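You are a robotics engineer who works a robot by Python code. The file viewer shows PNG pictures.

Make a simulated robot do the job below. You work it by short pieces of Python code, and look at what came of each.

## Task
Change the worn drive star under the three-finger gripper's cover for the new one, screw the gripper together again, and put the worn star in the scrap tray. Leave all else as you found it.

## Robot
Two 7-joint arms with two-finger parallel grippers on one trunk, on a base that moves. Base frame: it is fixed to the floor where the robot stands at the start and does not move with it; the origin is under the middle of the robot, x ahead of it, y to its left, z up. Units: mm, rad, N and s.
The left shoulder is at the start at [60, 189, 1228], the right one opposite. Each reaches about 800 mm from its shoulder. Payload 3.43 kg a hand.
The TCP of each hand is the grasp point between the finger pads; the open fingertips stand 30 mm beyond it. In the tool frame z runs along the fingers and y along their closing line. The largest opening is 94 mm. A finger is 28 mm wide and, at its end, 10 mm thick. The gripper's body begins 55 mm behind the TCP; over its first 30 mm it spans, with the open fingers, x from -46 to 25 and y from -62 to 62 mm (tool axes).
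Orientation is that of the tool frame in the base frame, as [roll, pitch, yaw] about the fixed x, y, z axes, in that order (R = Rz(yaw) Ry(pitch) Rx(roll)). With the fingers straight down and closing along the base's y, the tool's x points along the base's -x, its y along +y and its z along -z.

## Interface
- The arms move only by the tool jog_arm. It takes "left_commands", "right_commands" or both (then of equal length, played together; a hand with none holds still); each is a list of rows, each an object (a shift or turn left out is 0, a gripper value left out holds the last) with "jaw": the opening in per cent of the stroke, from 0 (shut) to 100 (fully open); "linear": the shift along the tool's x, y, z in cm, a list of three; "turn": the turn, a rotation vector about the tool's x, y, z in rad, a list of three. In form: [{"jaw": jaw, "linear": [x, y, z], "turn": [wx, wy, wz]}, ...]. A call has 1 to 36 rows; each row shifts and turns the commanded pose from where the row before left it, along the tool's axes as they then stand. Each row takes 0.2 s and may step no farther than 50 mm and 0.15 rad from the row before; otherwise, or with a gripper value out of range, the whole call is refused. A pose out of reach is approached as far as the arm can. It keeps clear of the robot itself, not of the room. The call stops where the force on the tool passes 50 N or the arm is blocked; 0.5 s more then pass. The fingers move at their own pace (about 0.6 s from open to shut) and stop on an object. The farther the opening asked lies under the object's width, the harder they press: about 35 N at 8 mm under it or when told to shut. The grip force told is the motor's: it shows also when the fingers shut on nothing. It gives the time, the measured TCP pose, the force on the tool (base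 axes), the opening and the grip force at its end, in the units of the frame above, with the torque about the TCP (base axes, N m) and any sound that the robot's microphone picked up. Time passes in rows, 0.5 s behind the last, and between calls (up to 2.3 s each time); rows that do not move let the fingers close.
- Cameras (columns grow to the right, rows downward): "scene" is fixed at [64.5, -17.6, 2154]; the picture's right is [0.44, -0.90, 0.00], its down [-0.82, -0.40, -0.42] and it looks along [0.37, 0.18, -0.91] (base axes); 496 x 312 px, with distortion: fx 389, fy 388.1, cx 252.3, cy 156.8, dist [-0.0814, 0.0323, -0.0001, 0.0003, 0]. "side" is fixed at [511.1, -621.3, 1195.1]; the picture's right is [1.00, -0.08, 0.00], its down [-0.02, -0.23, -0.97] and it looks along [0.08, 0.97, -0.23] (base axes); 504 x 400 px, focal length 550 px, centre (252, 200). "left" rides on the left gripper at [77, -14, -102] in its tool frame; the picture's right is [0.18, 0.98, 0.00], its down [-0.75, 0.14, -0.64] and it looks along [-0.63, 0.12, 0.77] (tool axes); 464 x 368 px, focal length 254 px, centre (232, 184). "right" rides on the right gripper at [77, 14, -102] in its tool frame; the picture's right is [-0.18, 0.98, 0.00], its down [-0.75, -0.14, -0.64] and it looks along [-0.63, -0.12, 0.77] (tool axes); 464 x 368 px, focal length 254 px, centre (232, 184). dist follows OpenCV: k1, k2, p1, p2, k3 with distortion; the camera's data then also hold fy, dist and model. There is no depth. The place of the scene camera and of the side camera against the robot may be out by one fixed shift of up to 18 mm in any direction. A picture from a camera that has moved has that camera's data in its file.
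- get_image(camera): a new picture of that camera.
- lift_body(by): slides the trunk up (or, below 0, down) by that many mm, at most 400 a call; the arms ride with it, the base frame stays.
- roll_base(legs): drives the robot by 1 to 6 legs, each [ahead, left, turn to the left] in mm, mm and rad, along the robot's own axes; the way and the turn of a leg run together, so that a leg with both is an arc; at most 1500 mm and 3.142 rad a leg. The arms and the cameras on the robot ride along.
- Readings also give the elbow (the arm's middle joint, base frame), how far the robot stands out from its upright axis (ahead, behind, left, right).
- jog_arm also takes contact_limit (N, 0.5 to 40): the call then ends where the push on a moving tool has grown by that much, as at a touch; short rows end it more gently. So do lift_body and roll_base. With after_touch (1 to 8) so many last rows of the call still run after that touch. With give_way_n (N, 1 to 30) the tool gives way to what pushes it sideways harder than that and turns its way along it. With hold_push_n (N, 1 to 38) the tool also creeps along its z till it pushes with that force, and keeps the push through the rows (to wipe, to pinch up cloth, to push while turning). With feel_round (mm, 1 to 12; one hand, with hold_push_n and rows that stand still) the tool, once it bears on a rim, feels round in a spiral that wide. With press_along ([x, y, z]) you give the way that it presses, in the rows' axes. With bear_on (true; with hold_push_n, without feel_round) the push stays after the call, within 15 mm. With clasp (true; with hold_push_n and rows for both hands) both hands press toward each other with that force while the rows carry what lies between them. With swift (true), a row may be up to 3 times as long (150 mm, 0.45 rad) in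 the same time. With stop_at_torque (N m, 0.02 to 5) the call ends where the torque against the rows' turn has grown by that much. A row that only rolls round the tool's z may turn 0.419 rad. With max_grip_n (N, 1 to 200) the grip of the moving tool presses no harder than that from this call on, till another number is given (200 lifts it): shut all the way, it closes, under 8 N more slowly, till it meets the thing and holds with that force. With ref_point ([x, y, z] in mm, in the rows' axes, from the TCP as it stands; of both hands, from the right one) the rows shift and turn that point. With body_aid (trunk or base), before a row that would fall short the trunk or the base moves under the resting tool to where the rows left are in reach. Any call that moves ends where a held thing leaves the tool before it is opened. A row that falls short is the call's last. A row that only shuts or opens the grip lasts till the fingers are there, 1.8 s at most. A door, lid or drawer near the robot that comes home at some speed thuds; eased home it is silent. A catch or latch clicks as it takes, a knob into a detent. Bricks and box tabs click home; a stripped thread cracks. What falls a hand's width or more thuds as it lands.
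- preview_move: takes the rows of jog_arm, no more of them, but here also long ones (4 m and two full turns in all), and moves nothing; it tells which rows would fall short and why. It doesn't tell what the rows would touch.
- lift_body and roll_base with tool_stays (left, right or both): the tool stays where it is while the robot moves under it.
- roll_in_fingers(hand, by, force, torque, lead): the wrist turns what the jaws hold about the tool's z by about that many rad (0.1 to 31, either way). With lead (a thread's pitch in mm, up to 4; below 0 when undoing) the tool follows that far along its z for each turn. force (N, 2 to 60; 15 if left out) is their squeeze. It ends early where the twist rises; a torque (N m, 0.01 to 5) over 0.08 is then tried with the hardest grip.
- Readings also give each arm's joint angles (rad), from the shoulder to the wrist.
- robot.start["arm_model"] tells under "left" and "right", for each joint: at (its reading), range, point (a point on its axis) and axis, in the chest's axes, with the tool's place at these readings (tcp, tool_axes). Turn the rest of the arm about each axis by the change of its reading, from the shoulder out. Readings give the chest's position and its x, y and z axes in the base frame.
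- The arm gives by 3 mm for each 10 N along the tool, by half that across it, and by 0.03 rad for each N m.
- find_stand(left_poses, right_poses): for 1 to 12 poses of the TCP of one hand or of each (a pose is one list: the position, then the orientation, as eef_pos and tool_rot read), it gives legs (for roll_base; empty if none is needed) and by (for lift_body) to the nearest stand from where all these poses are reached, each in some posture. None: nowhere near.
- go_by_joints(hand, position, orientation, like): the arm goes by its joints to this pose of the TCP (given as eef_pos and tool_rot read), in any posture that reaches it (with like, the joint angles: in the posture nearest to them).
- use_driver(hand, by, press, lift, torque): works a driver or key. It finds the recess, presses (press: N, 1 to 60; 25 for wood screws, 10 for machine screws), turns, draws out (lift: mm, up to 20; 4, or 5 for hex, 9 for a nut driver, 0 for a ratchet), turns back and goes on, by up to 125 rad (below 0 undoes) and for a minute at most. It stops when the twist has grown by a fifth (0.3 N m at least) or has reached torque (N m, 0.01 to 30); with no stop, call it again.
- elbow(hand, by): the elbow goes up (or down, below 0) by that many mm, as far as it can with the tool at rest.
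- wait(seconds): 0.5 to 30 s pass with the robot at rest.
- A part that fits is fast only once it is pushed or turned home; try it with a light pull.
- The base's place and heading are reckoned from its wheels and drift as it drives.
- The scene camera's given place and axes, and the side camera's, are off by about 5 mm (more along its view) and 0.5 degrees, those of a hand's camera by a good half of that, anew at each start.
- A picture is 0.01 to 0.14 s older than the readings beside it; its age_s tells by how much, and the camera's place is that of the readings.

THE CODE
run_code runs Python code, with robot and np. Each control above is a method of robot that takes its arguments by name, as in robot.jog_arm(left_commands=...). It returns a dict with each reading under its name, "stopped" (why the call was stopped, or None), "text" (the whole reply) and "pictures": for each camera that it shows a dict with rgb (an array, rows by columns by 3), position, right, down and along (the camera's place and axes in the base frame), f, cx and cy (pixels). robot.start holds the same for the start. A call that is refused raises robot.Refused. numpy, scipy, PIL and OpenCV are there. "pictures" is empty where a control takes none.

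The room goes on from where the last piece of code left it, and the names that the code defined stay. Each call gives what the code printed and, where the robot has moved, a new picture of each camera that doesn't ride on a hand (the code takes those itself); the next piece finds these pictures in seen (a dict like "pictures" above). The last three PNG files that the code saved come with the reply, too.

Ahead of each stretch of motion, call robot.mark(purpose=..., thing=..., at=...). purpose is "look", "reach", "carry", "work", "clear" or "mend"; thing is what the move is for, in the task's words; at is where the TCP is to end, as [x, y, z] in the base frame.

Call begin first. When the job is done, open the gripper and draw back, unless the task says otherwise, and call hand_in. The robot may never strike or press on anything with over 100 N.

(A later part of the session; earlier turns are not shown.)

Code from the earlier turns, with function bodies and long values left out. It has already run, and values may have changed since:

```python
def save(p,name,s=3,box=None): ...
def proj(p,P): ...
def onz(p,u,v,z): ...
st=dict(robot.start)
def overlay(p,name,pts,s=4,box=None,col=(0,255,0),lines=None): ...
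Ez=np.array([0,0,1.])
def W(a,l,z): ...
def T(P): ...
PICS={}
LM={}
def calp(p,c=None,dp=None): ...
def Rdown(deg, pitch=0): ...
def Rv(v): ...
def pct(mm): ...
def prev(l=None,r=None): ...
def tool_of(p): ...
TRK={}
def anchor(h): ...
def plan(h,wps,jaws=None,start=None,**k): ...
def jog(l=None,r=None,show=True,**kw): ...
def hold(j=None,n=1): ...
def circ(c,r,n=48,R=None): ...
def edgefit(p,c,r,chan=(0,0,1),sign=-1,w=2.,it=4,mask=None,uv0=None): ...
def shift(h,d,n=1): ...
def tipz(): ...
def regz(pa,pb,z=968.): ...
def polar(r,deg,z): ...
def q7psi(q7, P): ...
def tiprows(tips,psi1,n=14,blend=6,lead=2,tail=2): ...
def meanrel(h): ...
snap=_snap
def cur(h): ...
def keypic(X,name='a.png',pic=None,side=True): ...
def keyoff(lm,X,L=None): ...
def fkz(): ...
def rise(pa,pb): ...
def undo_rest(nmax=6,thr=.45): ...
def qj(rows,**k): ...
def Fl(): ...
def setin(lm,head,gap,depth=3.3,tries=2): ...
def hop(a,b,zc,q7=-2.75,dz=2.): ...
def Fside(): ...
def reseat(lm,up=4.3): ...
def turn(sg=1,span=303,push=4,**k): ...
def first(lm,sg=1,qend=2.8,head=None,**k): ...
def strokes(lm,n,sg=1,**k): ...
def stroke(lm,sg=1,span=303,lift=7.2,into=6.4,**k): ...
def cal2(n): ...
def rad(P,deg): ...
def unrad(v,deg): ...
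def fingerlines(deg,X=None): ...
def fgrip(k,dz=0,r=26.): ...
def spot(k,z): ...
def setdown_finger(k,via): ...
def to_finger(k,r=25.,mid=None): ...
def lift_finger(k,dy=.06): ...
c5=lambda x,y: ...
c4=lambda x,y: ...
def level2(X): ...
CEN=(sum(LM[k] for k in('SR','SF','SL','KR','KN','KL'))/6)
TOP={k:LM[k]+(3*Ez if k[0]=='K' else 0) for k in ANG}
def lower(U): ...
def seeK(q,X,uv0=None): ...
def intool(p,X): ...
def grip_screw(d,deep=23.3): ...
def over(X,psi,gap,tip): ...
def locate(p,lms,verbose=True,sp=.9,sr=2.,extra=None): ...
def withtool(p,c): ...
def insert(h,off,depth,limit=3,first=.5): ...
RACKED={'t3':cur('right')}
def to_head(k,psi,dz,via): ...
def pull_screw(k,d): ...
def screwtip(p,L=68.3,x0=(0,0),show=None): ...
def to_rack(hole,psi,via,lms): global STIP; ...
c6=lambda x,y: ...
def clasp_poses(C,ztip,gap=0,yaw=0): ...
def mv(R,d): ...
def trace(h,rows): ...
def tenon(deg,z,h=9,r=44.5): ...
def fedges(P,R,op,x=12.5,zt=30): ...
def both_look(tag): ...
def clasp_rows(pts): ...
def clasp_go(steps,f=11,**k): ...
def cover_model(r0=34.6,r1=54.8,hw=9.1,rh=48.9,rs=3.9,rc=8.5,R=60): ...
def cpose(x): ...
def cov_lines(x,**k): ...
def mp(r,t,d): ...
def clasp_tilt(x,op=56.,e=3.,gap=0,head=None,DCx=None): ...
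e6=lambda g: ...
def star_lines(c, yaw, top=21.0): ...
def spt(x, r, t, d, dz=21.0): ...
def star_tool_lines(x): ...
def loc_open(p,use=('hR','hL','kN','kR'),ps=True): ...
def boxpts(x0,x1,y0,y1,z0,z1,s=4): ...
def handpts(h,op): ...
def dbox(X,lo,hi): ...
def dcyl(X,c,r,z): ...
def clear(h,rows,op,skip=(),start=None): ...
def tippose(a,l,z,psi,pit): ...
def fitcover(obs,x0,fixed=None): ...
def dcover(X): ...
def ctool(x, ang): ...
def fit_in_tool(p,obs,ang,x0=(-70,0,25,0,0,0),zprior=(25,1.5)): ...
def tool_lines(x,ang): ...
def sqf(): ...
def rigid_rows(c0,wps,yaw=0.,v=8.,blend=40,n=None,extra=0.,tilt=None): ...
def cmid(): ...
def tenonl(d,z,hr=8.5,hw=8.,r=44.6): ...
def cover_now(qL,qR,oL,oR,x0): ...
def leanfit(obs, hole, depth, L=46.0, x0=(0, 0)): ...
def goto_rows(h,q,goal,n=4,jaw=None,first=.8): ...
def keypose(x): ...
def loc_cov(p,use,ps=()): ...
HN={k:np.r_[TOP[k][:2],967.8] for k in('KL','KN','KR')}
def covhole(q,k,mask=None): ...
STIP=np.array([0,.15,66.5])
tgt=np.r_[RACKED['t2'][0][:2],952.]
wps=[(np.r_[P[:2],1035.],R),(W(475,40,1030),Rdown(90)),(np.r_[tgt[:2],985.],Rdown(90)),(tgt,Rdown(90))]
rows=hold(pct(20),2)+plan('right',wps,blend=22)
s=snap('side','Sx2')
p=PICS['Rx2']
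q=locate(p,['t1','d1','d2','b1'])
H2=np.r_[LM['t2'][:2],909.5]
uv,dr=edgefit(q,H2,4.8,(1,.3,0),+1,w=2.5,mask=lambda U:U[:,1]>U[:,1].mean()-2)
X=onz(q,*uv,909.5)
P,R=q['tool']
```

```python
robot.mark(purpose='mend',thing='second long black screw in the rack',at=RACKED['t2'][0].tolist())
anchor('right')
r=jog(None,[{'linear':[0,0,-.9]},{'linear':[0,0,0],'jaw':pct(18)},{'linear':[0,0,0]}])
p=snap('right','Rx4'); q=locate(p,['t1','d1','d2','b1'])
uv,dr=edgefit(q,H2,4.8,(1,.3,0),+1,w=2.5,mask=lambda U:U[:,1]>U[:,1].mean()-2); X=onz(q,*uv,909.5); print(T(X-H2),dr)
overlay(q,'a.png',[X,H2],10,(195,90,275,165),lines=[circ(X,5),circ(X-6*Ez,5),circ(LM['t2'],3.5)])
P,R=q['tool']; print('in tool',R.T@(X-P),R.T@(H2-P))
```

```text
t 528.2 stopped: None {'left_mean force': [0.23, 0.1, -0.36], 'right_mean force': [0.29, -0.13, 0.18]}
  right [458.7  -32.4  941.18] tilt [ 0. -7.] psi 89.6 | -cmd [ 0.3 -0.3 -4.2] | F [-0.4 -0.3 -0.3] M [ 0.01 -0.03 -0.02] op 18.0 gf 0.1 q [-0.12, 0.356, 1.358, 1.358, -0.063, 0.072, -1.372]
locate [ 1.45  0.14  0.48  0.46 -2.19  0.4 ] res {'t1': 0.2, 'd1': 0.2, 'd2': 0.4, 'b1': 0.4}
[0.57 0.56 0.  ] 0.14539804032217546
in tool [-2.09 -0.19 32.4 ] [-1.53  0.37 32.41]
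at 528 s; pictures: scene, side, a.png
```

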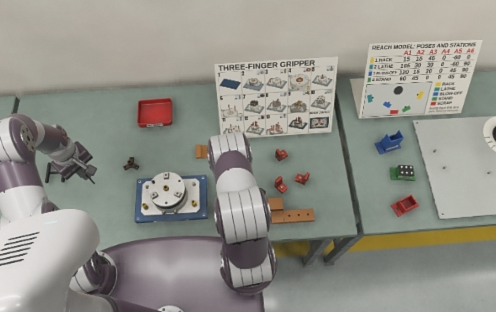

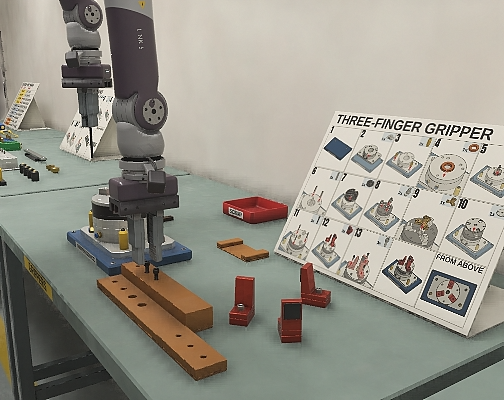

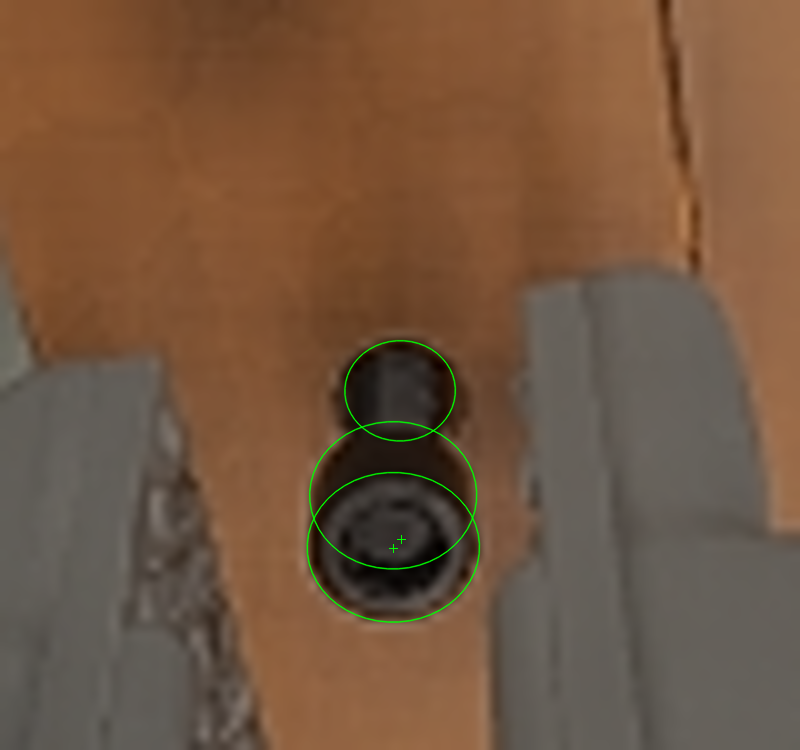

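```python
def grip_screw(d,deep=23.3,k=.85):
    dz=.1*(d[2]-deep)
    return jog(None,[{'linear':[k*.07*d[0],k*.07*d[1],.65*dz]},{'linear':[k*.03*d[0],k*.03*d[1],.35*dz]},{'linear':[0,0,0],'jaw':pct(14)},{'linear':[0,0,0],'jaw':0.}])
anchor('right')
robot.mark(purpose='reach',thing='second long black screw in the rack',at=RACKED['t2'][0].tolist())
grip_screw(np.array([-1.9,0.,32.4]))
assert 7.5<st['right_opening']<9.5
P,R=TRK['right']['cmd']; G2=(P.copy(),R.copy())
Pe,Re=over(HN['KR'],90,11,STIP)
wps=[(P+42*Ez,R),(P+75*Ez+W(6,14,0),Re),(np.r_[(Pe-W(22,62,0))[:2],1060.],Re),(np.r_[Pe[:2],1060.],Re),(Pe,Re)]
rows=plan('right',wps,blend=14,v=36)
prev(None,rows)
robot.mark(purpose='carry',thing='second long black screw to the cover',at=(Pe-46*Ez).tolist())
r=jog(None,rows)
p=snap('right','Rx3'); q=calp(p); overlay(q,'a.png',[HN['KR'],HN['KN'],TOP['KL']+4*Ez]+[LM[l] for l in('p1','p2','p3','p4','hF','hR','hL','hub')],3,(60,0,410,230))
s=snap('side','Sx3'); overlay(calp(s),'b.png',[TOP['KL']+4*Ez,HN['KR']],8,(80,140,180,240))
```

```text
t 529.6 stopped: None {'left_mean force': [0.32, 0.24, -0.17], 'right_mean force': [-0.44, -0.24, 0.38]}
  right [457.66 -30.02 932.12] tilt [-2. -6.] psi 89.5 | -cmd [-0.5  0.4  0. ] | F [ 0.1  0.3 -0.4] M [-0.01 -0.   -0.02] op 8.5 gf 35.4 q [-0.131, 0.393, 1.363, 1.323, -0.072, 0.065, -1.353]
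0 10 every row is in reach
t 532.1 stopped: None {}
  right [ 529.47  142.25 1046.02] tilt [0. 3.] psi 90.1 | -cmd [-1.1 -0.3  0.5] | F [ 0.3  0.3 -0.6] M [-0.01 -0.02 -0.02] op 8.5 gf 34.6 q [-0.55, 0.384, 0.977, 1.25, 0.005, 0.525, -1.018]
at 532 s; pictures: scene, side, a.png, b.png
```

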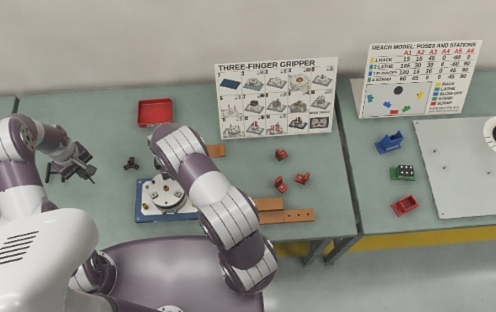

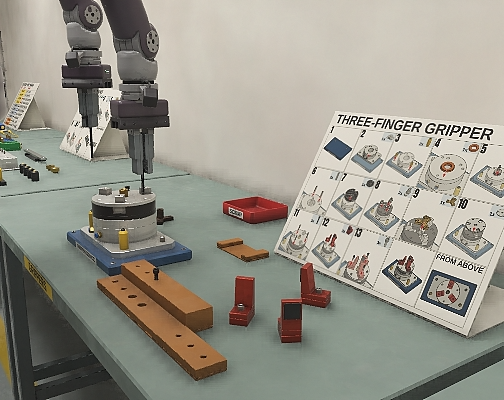

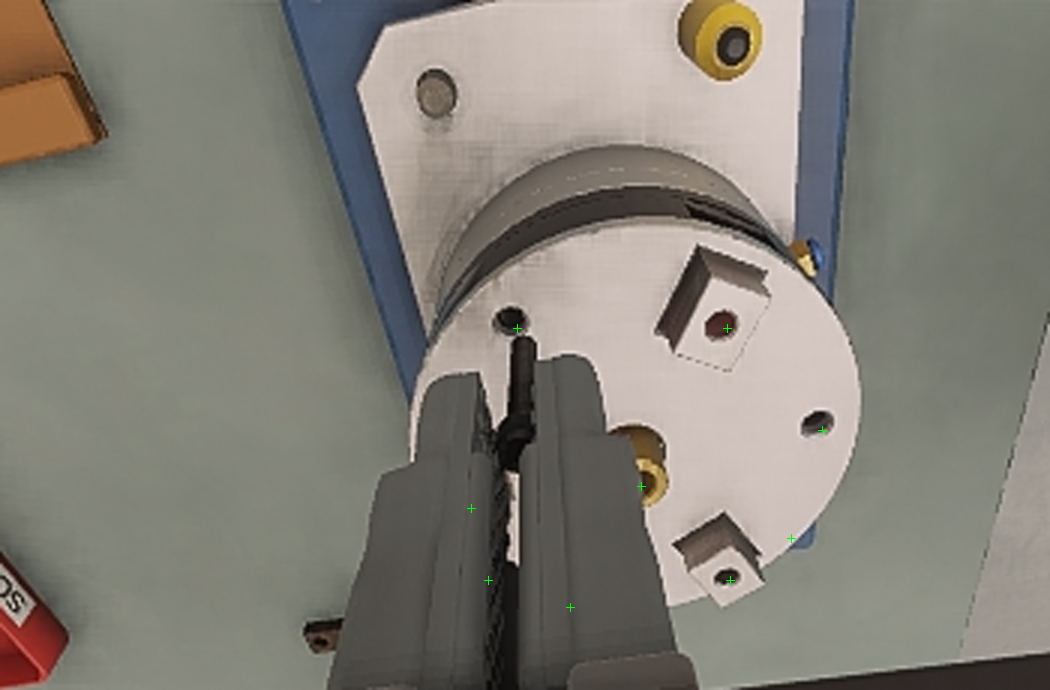

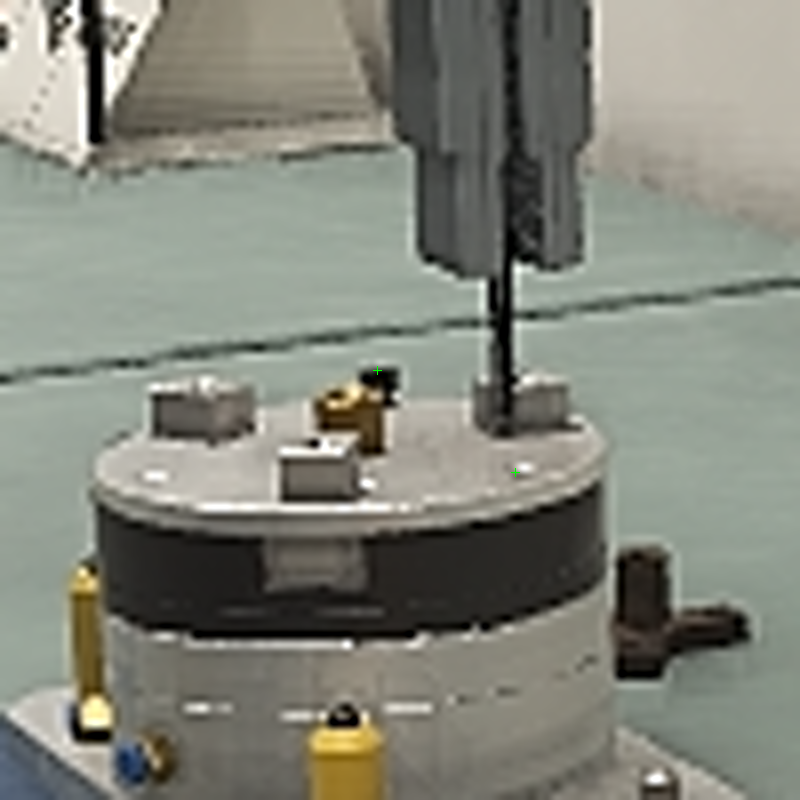

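```python
p=PICS['Rx3']
q=loc_cov(p,['hR','hL'])
XK=covhole(q,'KR',mask=lambda U:~((U[:,1]>U[:,1].mean()+2)&(U[:,0]>U[:,0].mean())));covhole(q,'KN')
print(screwtip(p,66.5))
P,R=q['tool']
tip=np.array([0,.15,66.5])
cands=[]
for t in (np.array([0,.15,66.5]),screwtip(p,66.5)+[.6,.15,0]):
    print('tip',t,'tip-axis',T(P+R@t-HN['KR']).round(2))
t=screwtip(p,66.5)+[.6,.15,0]
overlay(q,'a.png',[XK,HN['KR']],14,(205,90,265,165),lines=[circ(XK,4.1),P+circ(t,2.9)@R.T,P+circ(np.array([0,0,29.3]),5)@R.T,P+circ(np.array([0,0,23.3]),5)@R.T])
q0=calp(PICS['Rx0']); P0,R0=tool_of(PICS['Rx0']); print(screwtip(PICS['Rx0'],66.5))
overlay(q0,'b.png',None,14,(205,90,265,165),lines=[P0+circ(STIP,2.9)@R0.T,P0+circ(np.array([0,0,29.3]),5)@R0.T,P0+circ(np.array([0,0,23.3]),5)@R0.T])
```

```text
locate [ 1.03  0.73 -1.05  0.69  0.21 -2.09] res {'hR': 0.3, 'hL': 0.4}
KR cover hole - axis [ 0.42 -1.14  0.  ] dr -0.47
KN cover hole - axis [-0.04 -0.58  0.  ] dr 0.15
[ 0.2  0.6 66.5]
tip [ 0.    0.15 66.5 ] tip-axis [-2.26 -0.41 13.56]
tip [ 0.8   0.75 66.5 ] tip-axis [-2.86 -1.21 13.56]
[-0.4  0.2 66.5]
at 532 s; pictures: a.png, b.png
```

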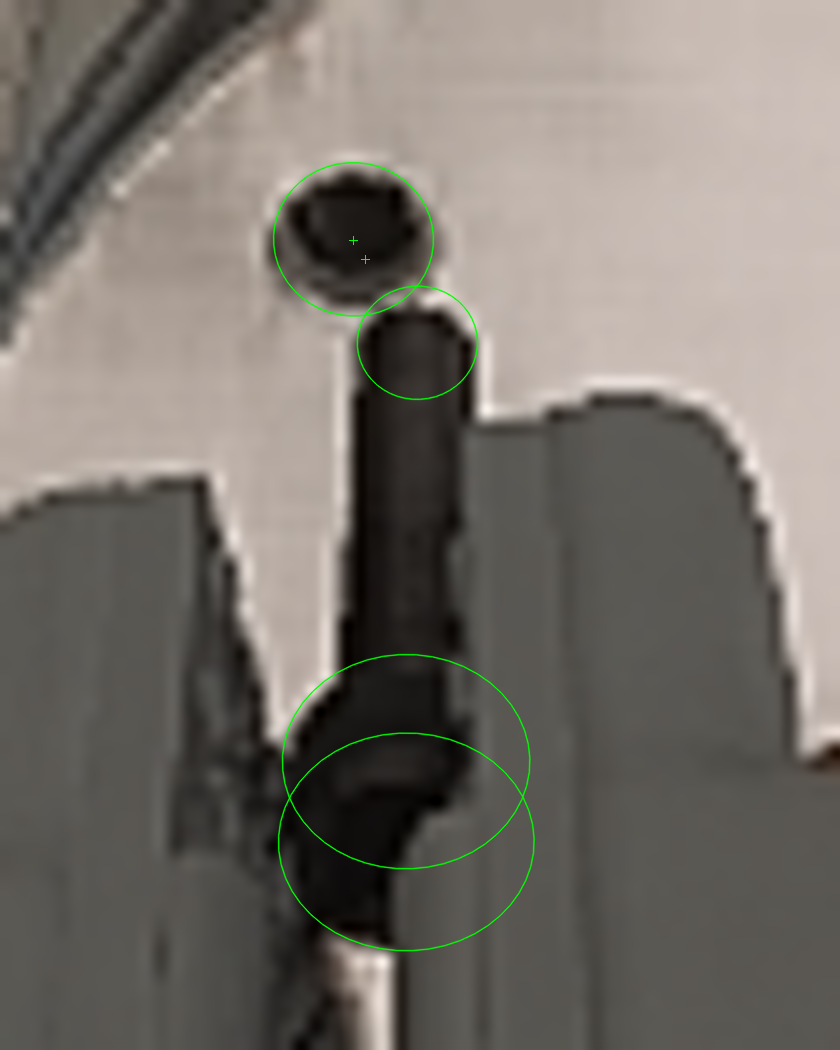

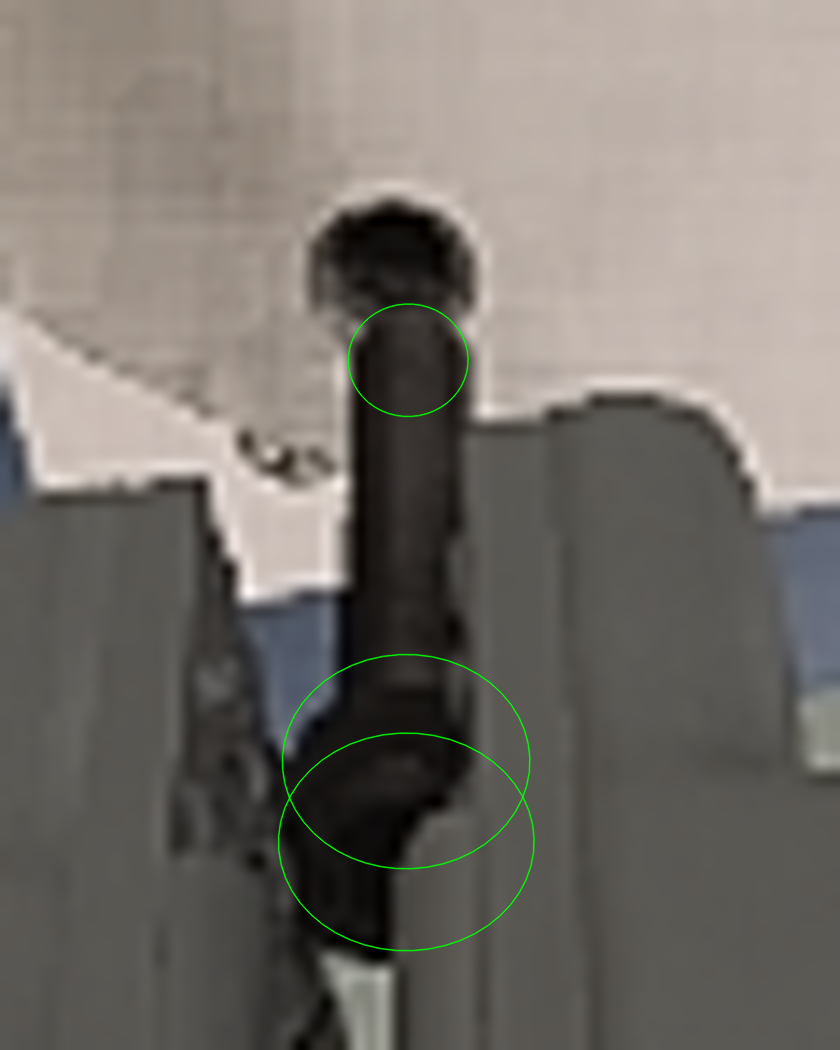

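```python
rows=shift('right',W(2.4,-.5,-6))+shift('right',W(0,0,-10.7),3)+shift('right',W(-.2,.4,-4))+shift('right',W(0,0,-27),6)
r=jog(None,rows,contact_limit=3.5)
p=snap('right','Rx5'); save(p,'a.png',4,(150,0,350,200)); s=snap('side','Sx5'); save(s,'b.png',6,(70,130,190,250))
```

```text
t 533.8 stopped: stopped in row 6 (right hand): the force on the tool changed by as much as was asked; the commanded pose now lies on the row's line, as far along as the tool got {'stopped in row 6 (right hand)': "the force on the tool changed by as much as was asked; the commanded pose now lies on the row's line, as far along as the tool got"}
  right [ 533.15  142.42 1029.65] tilt [0. 3.] psi 90.1 | -cmd [0. 0. 0.] | F [ 0.   0.4 -0.2] M [-0.   -0.02  0.03] op 8.5 gf 35.1 q [-0.545, 0.445, 0.976, 1.213, 0.005, 0.504, -1.021]
at 534 s; pictures: scene, side, a.png, b.png
```

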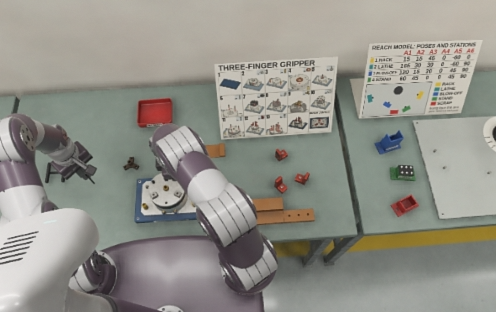

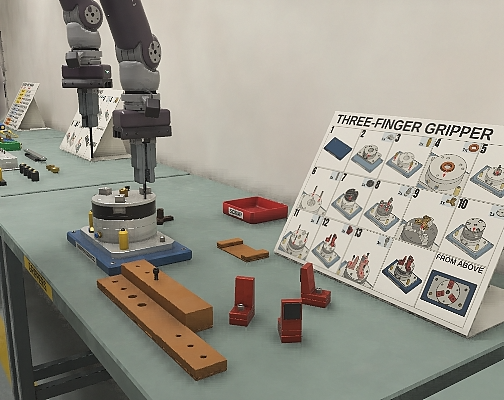

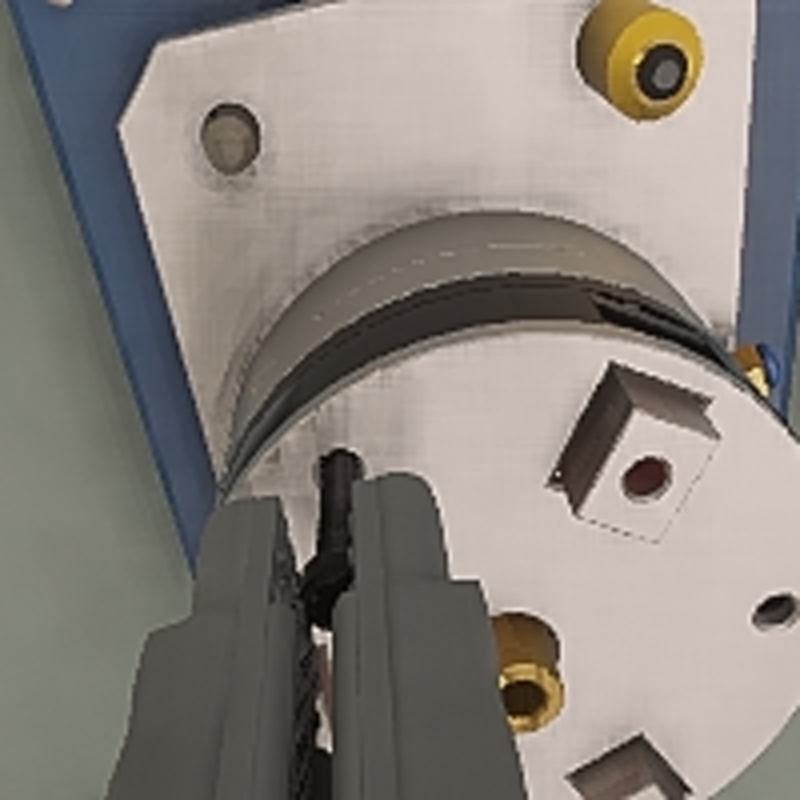

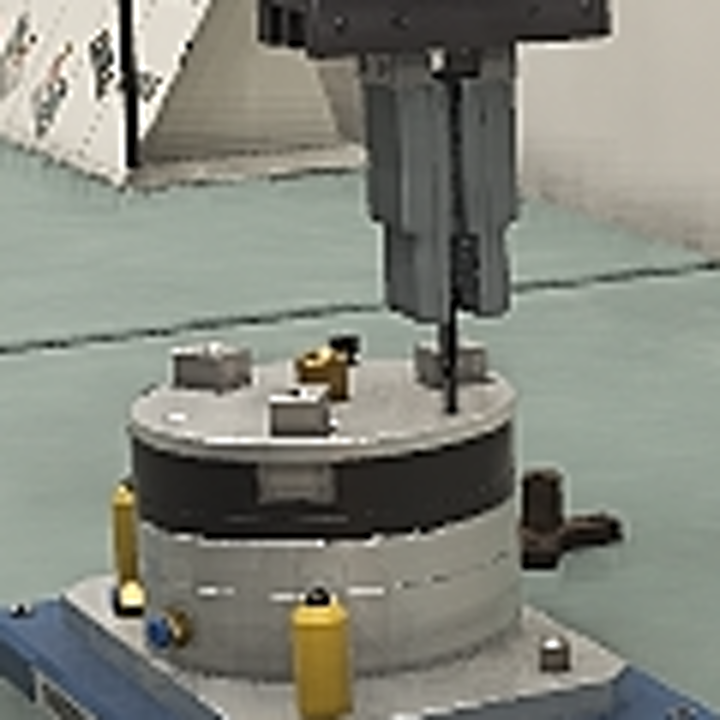

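```python
p=PICS['Rx5']
q=loc_cov(p,['hR','hL'])
covhole(q,'KN')
t=screwtip(p,66.5); print(t)
P,R=q['tool']
for t in (np.array([0.1,.6,66.5]),):
    print('tip',t,'tip-axis',T(P+R@t-HN['KR']).round(2))
overlay(q,'a.png',[HN['KR']],14,(205,90,265,165),lines=[circ(HN['KR'],4.1),P+circ(t-[0,0,3],2.9)@R.T,P+circ(np.array([0,0,29.3]),5)@R.T])
overlay(q,'b.png',[HN['KR'],HN['KN']]+[LM[l] for l in('p1','p2','p3','p4','hF','hR','hL','hub')],4,(140,0,400,230),lines=[circ(np.r_[CEN[:2],967.8],60,120)])
print({k:T(v).round(1) for k,v in LM.items()})
```

```text
locate [-0.22  0.38 -0.7   0.41  1.16 -1.53] res {'hR': 0.2, 'hL': 0.3}
KN cover hole - axis [ 0.8  -1.45  0.  ] dr -0.73
[ 0.   0.8 66.5]
tip [ 0.1  0.6 66.5] tip-axis [ 1.04 -0.91 -3.69]
{'KN': array([457.7, 185.1, 970.8]), 'KR': array([531. , 142.7, 970.8]), 'SF': array([551. , 185. , 993.4]), 'SL': array([484.3, 223.6, 993.4]), 'SR': array([484.3, 146.5, 993.4]), 'b1': array([417.1, -66.5, 873.4]), 'b2': array([ 417.1, -102.5,  873.4]), 'd1': array([416.8,   5.4, 873.5]), 'd2': array([417. , -30.7, 873.4]), 'keyB': array([666.4,  -2.1, 874.8]), 'keyS': array([701. ,  -3. , 874.8]), 'keyT': array([671.6,  90.8, 874.8]), 'p1': array([438.7,  72.3, 880.6]), 'p2': array([574.3,  72.6, 880.7]), 's1': array([ 417.2, -220.2,  873.5]), 's2': array([ 417.6, -252.3,  873.5]), 's3': array([ 417.4, -284.2,  873.5]), 'star': array([ 607.7, -344.7,  888.2]), 't1': array([456.9,   5.3, 891.4]), 't2': array([457. , -30.8, 891.4]), 't3': array([457. , -66.5, 891.4]), 'KL': array([531. , 227.5, 970.8]), 'p3': array([574.2, 298. , 880.6]), 'p4': array([438. , 297.9, 880.6]), 'hF': array([551.3, 184.7, 979.4]), 'hR': array([484.2, 146.5, 979.4]), 'KLu': array([530.7, 227.5, 976.4]), 'KNu': array([457.3, 185.2, 975. ]), 'KRu': array([530.7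, 142.8, 975.8]), 'hub': array([506.6, 185.1, 980.3]), 'nL': array([545.7, 267.6, 900.6]), 'nR': array([546.3, 103.5, 900.6]), 'hL': array([484.3, 223.7, 979.4]), 'kL': array([531. , 227.4, 962.3]), 'kN': array([457.7, 185.1, 962.3]), 'kR': array([531. , 142.7, 962.3])}
at 534 s; pictures: a.png, b.png
```

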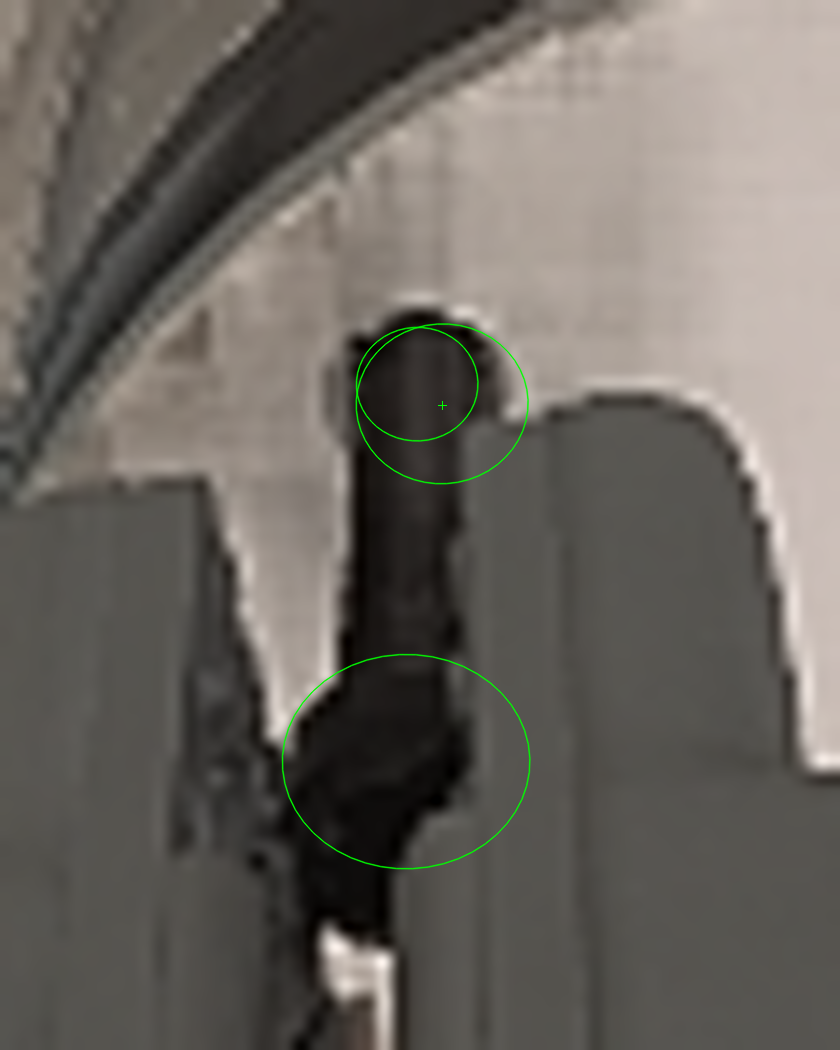

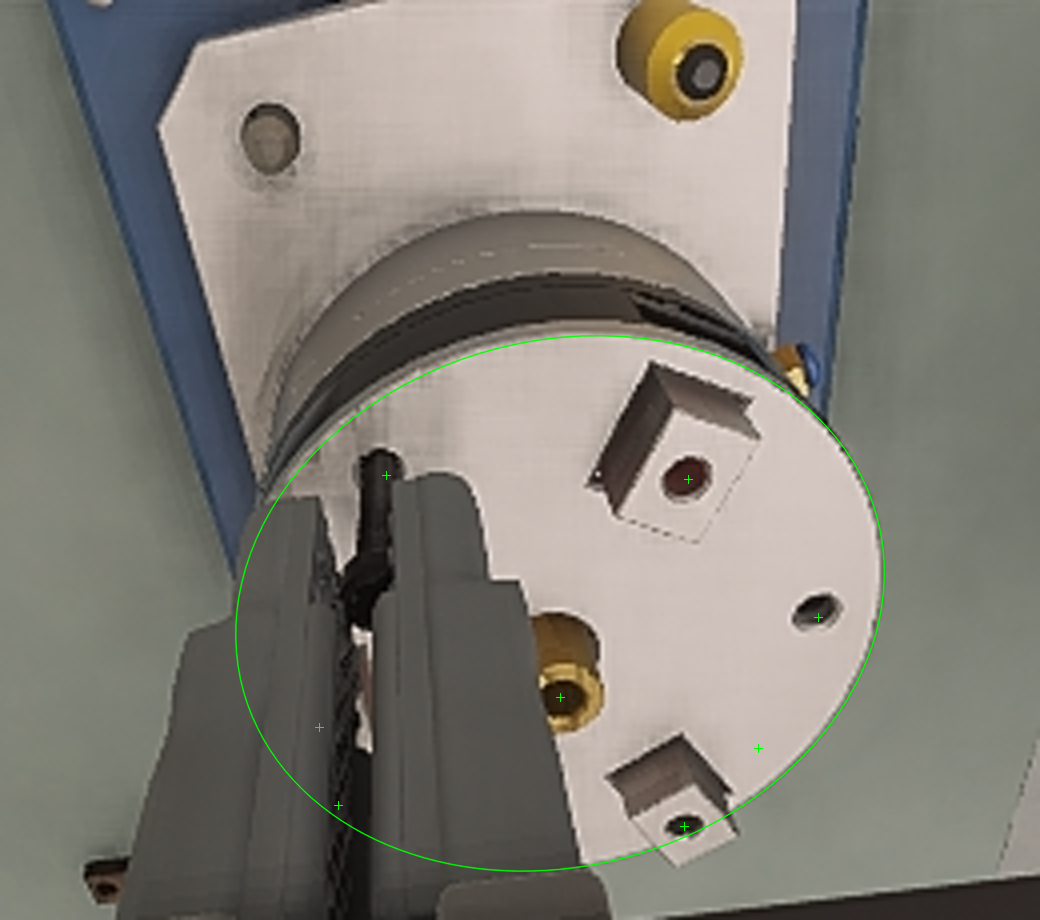

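```python
rows=shift('right',W(-1.1,.9,.3))+shift('right',W(0,0,-3.3))+shift('right',W(0,0,-28.5),6)
r=jog(None,rows,contact_limit=4)
p=snap('right','Rx6'); save(p,'a.png',4,(140,0,400,230)); s=snap('side','Sx6'); save(s,'b.png',6,(70,130,190,250))
```

```text
t 536.2 stopped: stopped in row 8 (right hand): the force on the tool changed by as much as was asked; the commanded pose now lies on the row's line, as far along as the tool got {'stopped in row 8 (right hand)': "the force on the tool changed by as much as was asked; the commanded pose now lies on the row's line, as far along as the tool got"}
  right [ 531.87  143.   1000.12] tilt [-0.  1.] psi 90.0 | -cmd [0. 0. 0.] | F [ 0.5  1.1 -6.8] M [-0.   -0.02  0.02] op 8.5 gf 35.4 q [-0.548, 0.527, 0.988, 1.169, 0.005, 0.454, -1.018]
at 536 s; pictures: scene, side, a.png, b.png
```

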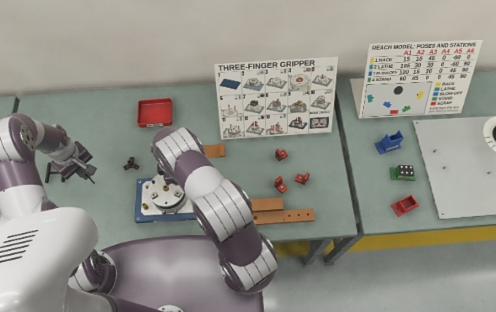

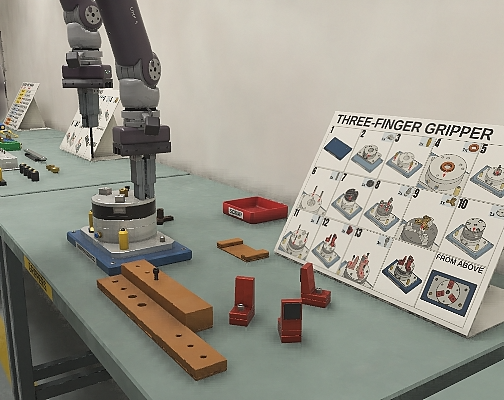

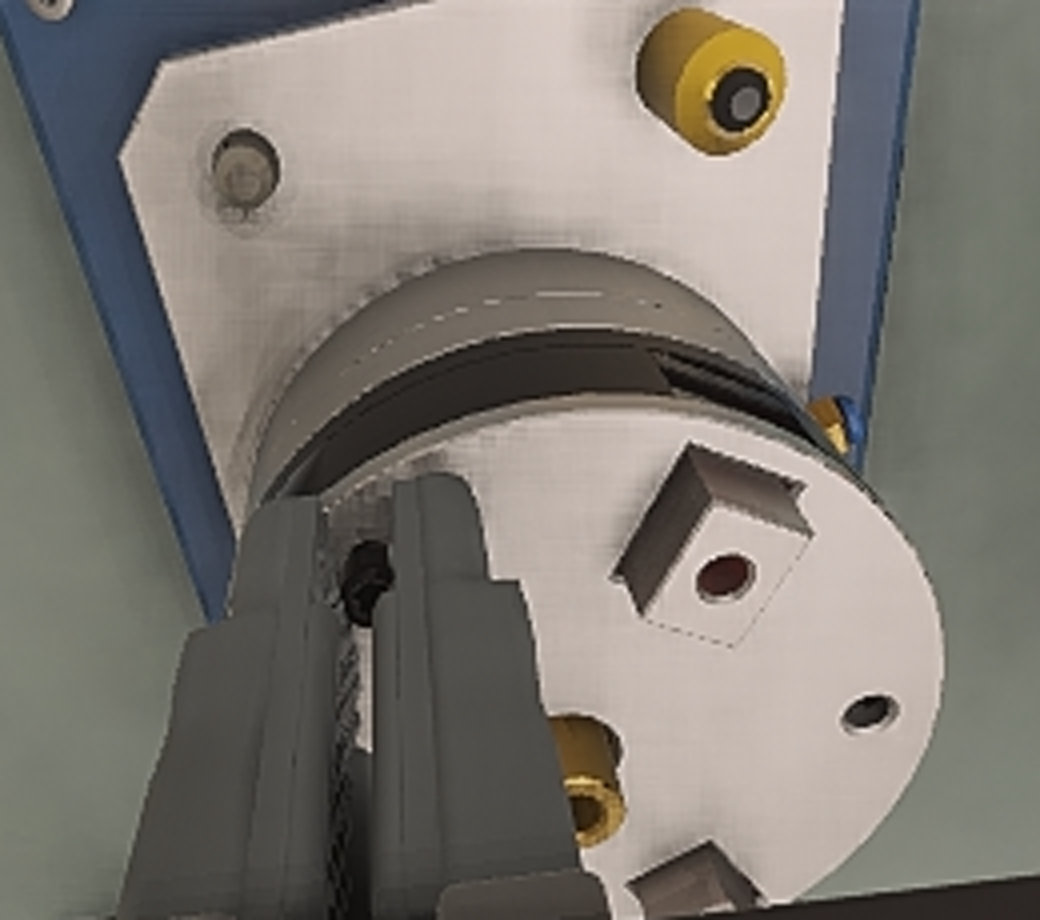

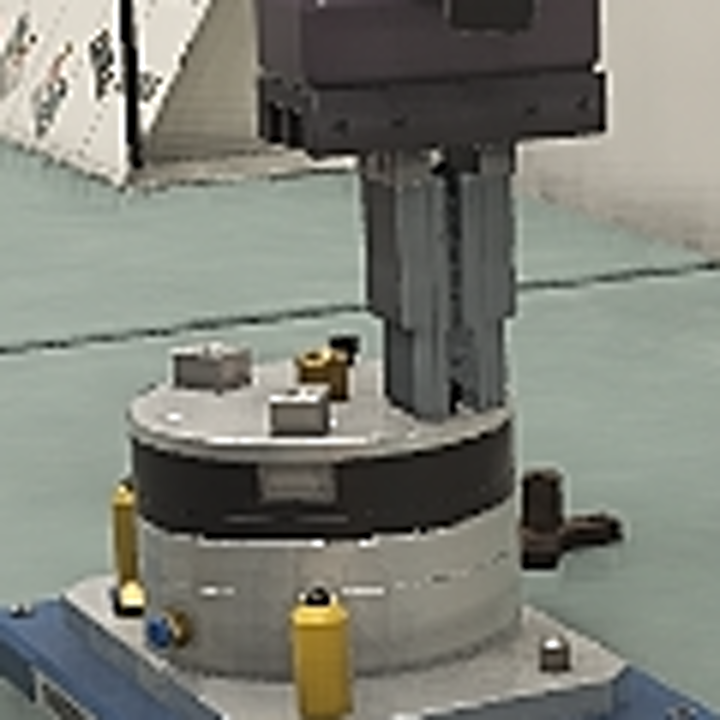

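```python
P,R=TRK['right']['cmd']
tgt=np.r_[LM['t3'][:2],947.]
wps=[(np.r_[P[:2],1032.],R),(W(480,10,1020),Rdown(90)),(np.r_[tgt[:2],980.],Rdown(90)),(tgt,Rdown(90))]
rows=hold(pct(19),2)+plan('right',wps,blend=20)
prev(None,rows)
robot.mark(purpose='reach',thing='third long black screw in the rack',at=RACKED['t3'][0].tolist())
r=jog(None,rows)
p=snap('right','Rx7'); q=locate(p,['t1','t2','d2','b1','b2'])
H3=np.r_[LM['t3'][:2],909.5]
uv,dr=edgefit(q,H3,4.8,(1,.3,0),+1,w=2.5,mask=lambda U:U[:,1]>U[:,1].mean()-2); X=onz(q,*uv,909.5); print(T(X-H3),dr)
overlay(q,'a.png',[X,H3],10,(195,90,275,165),lines=[circ(X,5),circ(X-6*Ez,5),circ(LM['t3'],3.5)])
P,R=q['tool']; print('in tool',R.T@(X-P),R.T@(H3-P)); D3=R.T@((X+H3)/2-P)
s=snap('side','Sx7'); overlay(calp(s),'b.png',[TOP['KL']+4*Ez,TOP['KR']+4*Ez],8,(80,140,180,240))
```

```text
0 11 every row is in reach
t 539.8 stopped: None {}
  right [457.65 -67.41 947.21] tilt [-1.  3.] psi 90.0 | -cmd [ 0.3 -0.4  0.1] | F [ 0.2 -1.9  1. ] M [-0.02  0.01  0.  ] op 19.5 gf 0.1 q [0.017, 0.363, 1.302, 1.428, 0.065, 0.049, -1.644]
locate [-0.37  0.91  1.02  0.44  0.42 -0.45] res {'t1': 0.6, 't2': 0.4, 'd2': 0.5, 'b1': 0.3, 'b2': 0.1}
[-1.1  -2.06  0.  ] 0.04336428492806438
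in tool [ 2.44  2.21 37.25] [ 0.38  1.11 37.26]
at 540 s; pictures: scene, side, a.png, b.png
```

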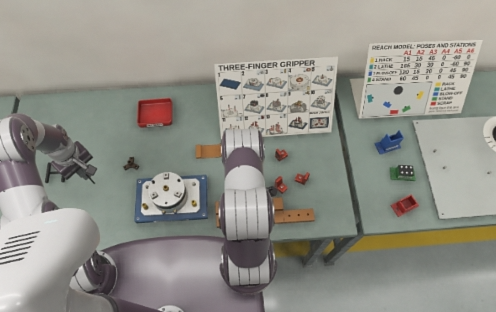

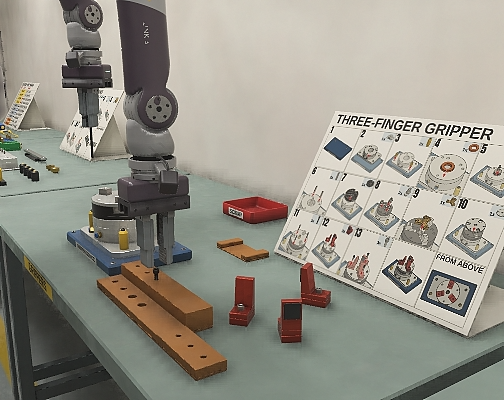

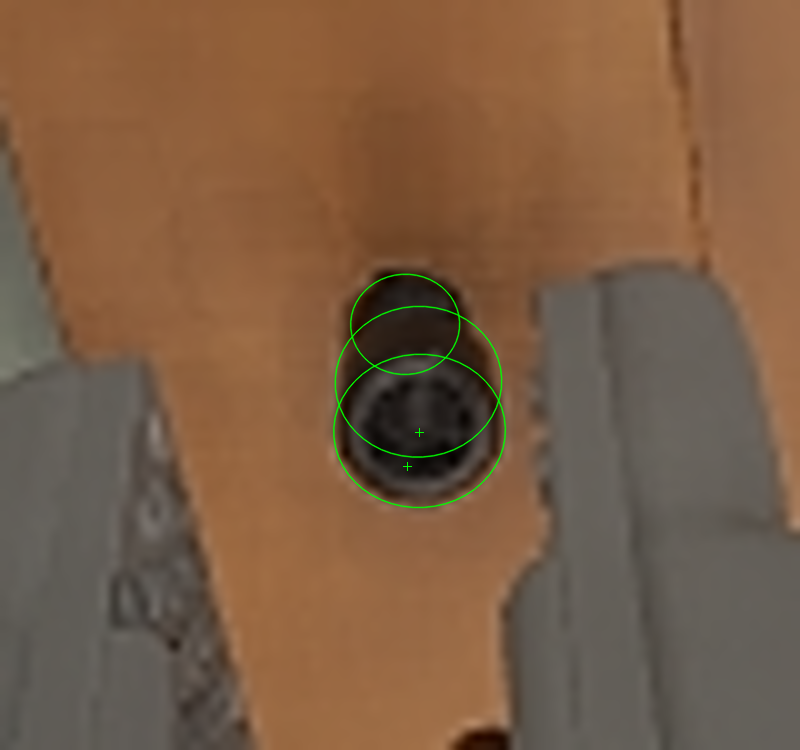

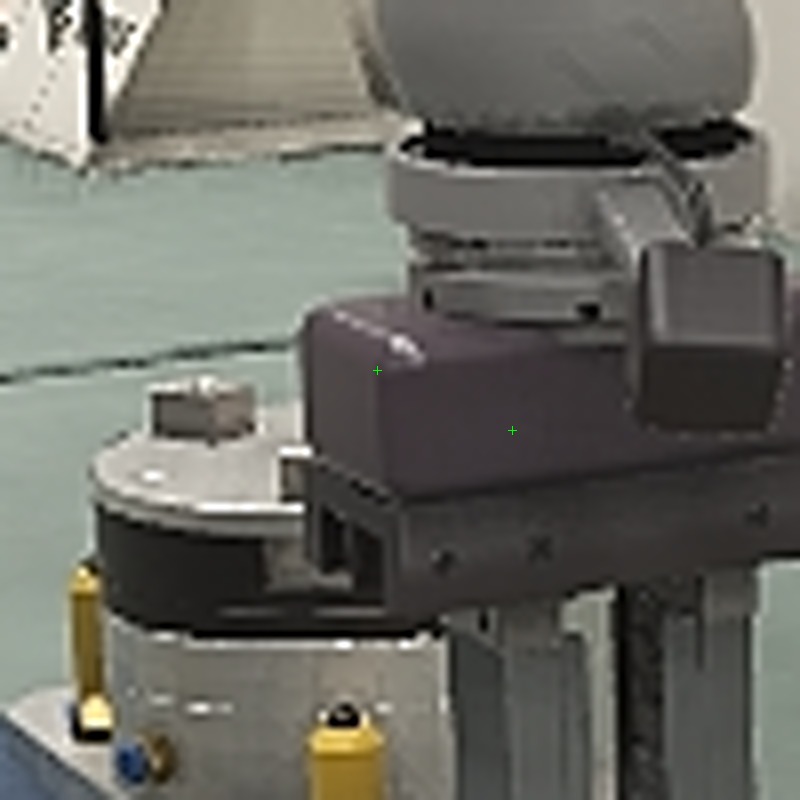

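```python
P,R=TRK['right']['cmd']; Pc,Rc=cur('right')
b=-.047; Rg=R@Rv(np.array([0,b,0])); Pg=P+R@np.array([.9*2.44-23.3*b,.9*1.2,37.25-23.3])
rows=plan('right',[(Pg,Rg)],n=2)+[{'linear':[0,0,0],'jaw':pct(14)},{'linear':[0,0,0],'jaw':0.}]
jog(None,rows)
assert 7.5<st['right_opening']<9.5
P,R=TRK['right']['cmd']
Pe,Re=over(HN['KN'],90,8,STIP)
wps=[(P-R[:,2]*40,R),(P-R[:,2]*40+35*Ez+W(0,16,0),Re),(np.r_[(Pe-W(3,75,0))[:2],1056.],Re),(np.r_[Pe[:2],1056.],Re),(Pe,Re)]
rows=plan('right',wps,blend=14,v=36)
prev(None,rows)
robot.mark(purpose='carry',thing='third long black screw to the cover',at=(Pe-43*Ez).tolist())
r=jog(None,rows)
p=snap('right','Rx8'); q=calp(p); overlay(q,'a.png',[HN['KN'],TOP['KR']+4*Ez,TOP['KL']+4*Ez]+[LM[l] for l in('p1','p2','p3','p4','hF','hR','hL','hub')],3,(60,0,410,230))
s=snap('side','Sx8'); overlay(calp(s),'b.png',[TOP['KL']+4*Ez,TOP['KR']+4*Ez,HN['KN']],8,(70,140,170,240))
```

```text
t 541.5 stopped: None {'left_mean force': [0.15, -0.16, -0.36], 'right_mean force': [0.09, -0.25, 1.8]}
  right [457.48 -69.28 934.56] tilt [-4. 50.] psi 90.0 | -cmd [0.8 0.6 0.9] | F [0.  0.1 3.4] M [-0.06 -0.    0.03] op 8.7 gf 35.1 q [0.061, 0.283, 1.482, 1.264, 0.393, 0.127, -2.012]
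0 11 every row is in reach
t 544.2 stopped: None {}
  right [ 456.63  182.48 1042.89] tilt [-1.  4.] psi 90.0 | -cmd [-0.9 -2.   0.4] | F [ 0.2 -0.6  0. ] M [ 0.    0.01 -0.01] op 8.7 gf 34.9 q [-0.754, 0.372, 0.913, 1.461, 0.005, 0.393, -0.812]
at 544 s; pictures: scene, side, a.png, b.png
```

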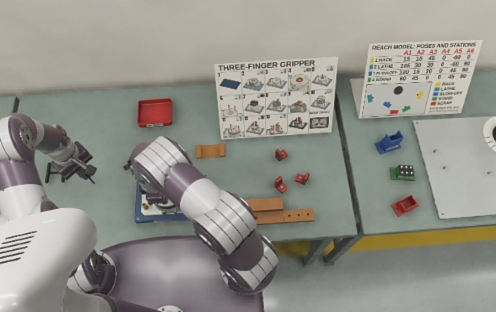

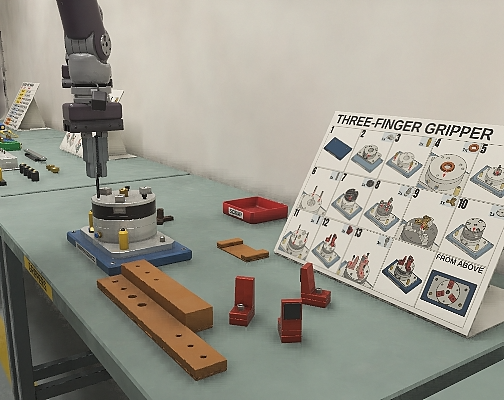

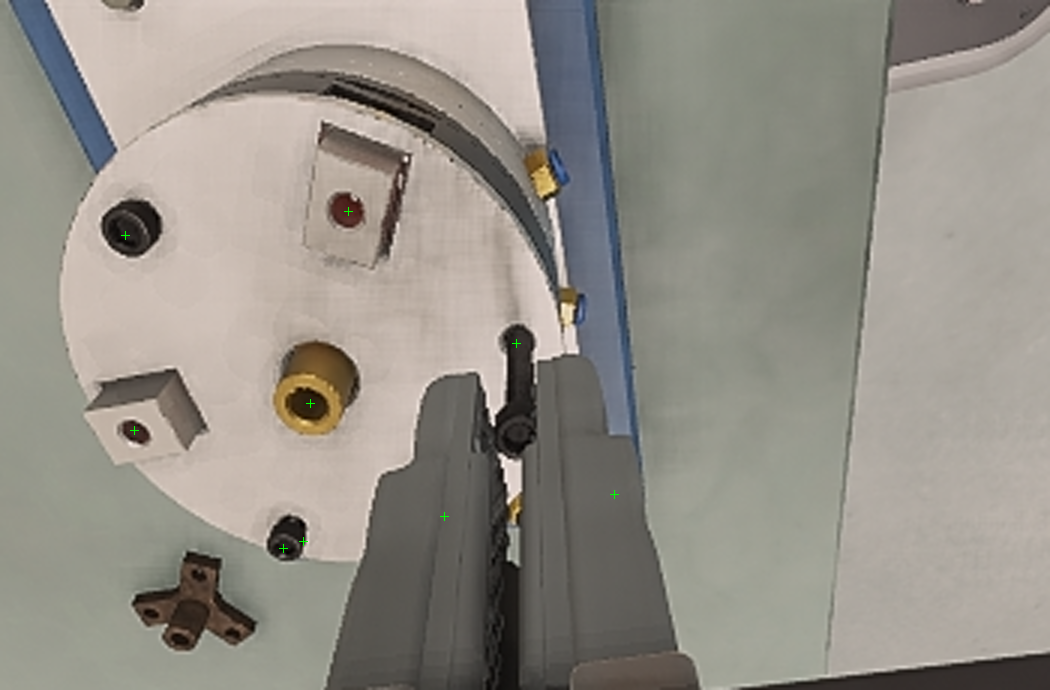

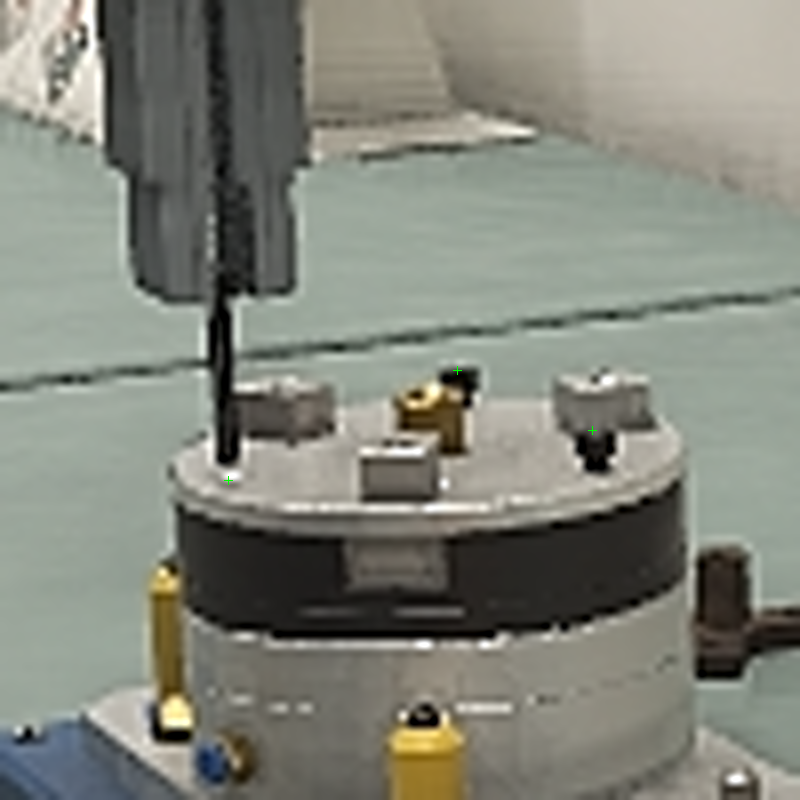

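```python
p=PICS['Rx8']
q=loc_cov(p,['hR','hF','hub'])
t=screwtip(p,68.7); print(t)
P,R=q['tool']
t=np.array([0.,.3,68.7])
print('tip',t,'tip-axis',T(P+R@t-HN['KN']).round(2))
overlay(q,'a.png',[HN['KN']],14,(205,90,265,165),lines=[circ(HN['KN'],4.1),P+circ(t-[0,0,.6],2.9)@R.T,P+circ(np.array([0,0,31.5]),5)@R.T,P+circ(np.array([0,0,25.5]),5)@R.T])
save(p,'b.png',14,(205,90,265,165))
s=calp(PICS['Sx8']); u,v=proj(s,HN['KN'])[0].astype(int)
overlay(s,'c.png',[HN['KN'],P+R@t,P+R@np.array([0,0,30.])],16,(u-20,v-40,u+20,v+10))
```

```text
locate [ 0.33  0.03  0.4  -0.3   1.44 -2.31] res {'hR': 0.5, 'hF': 0.8, 'hub': 0.4}
[ 1.6 -0.2 68.7]
tip [ 0.   0.3 68.7] tip-axis [-2.19 -2.6   6.48]
at 544 s; pictures: a.png, b.png, c.png
```

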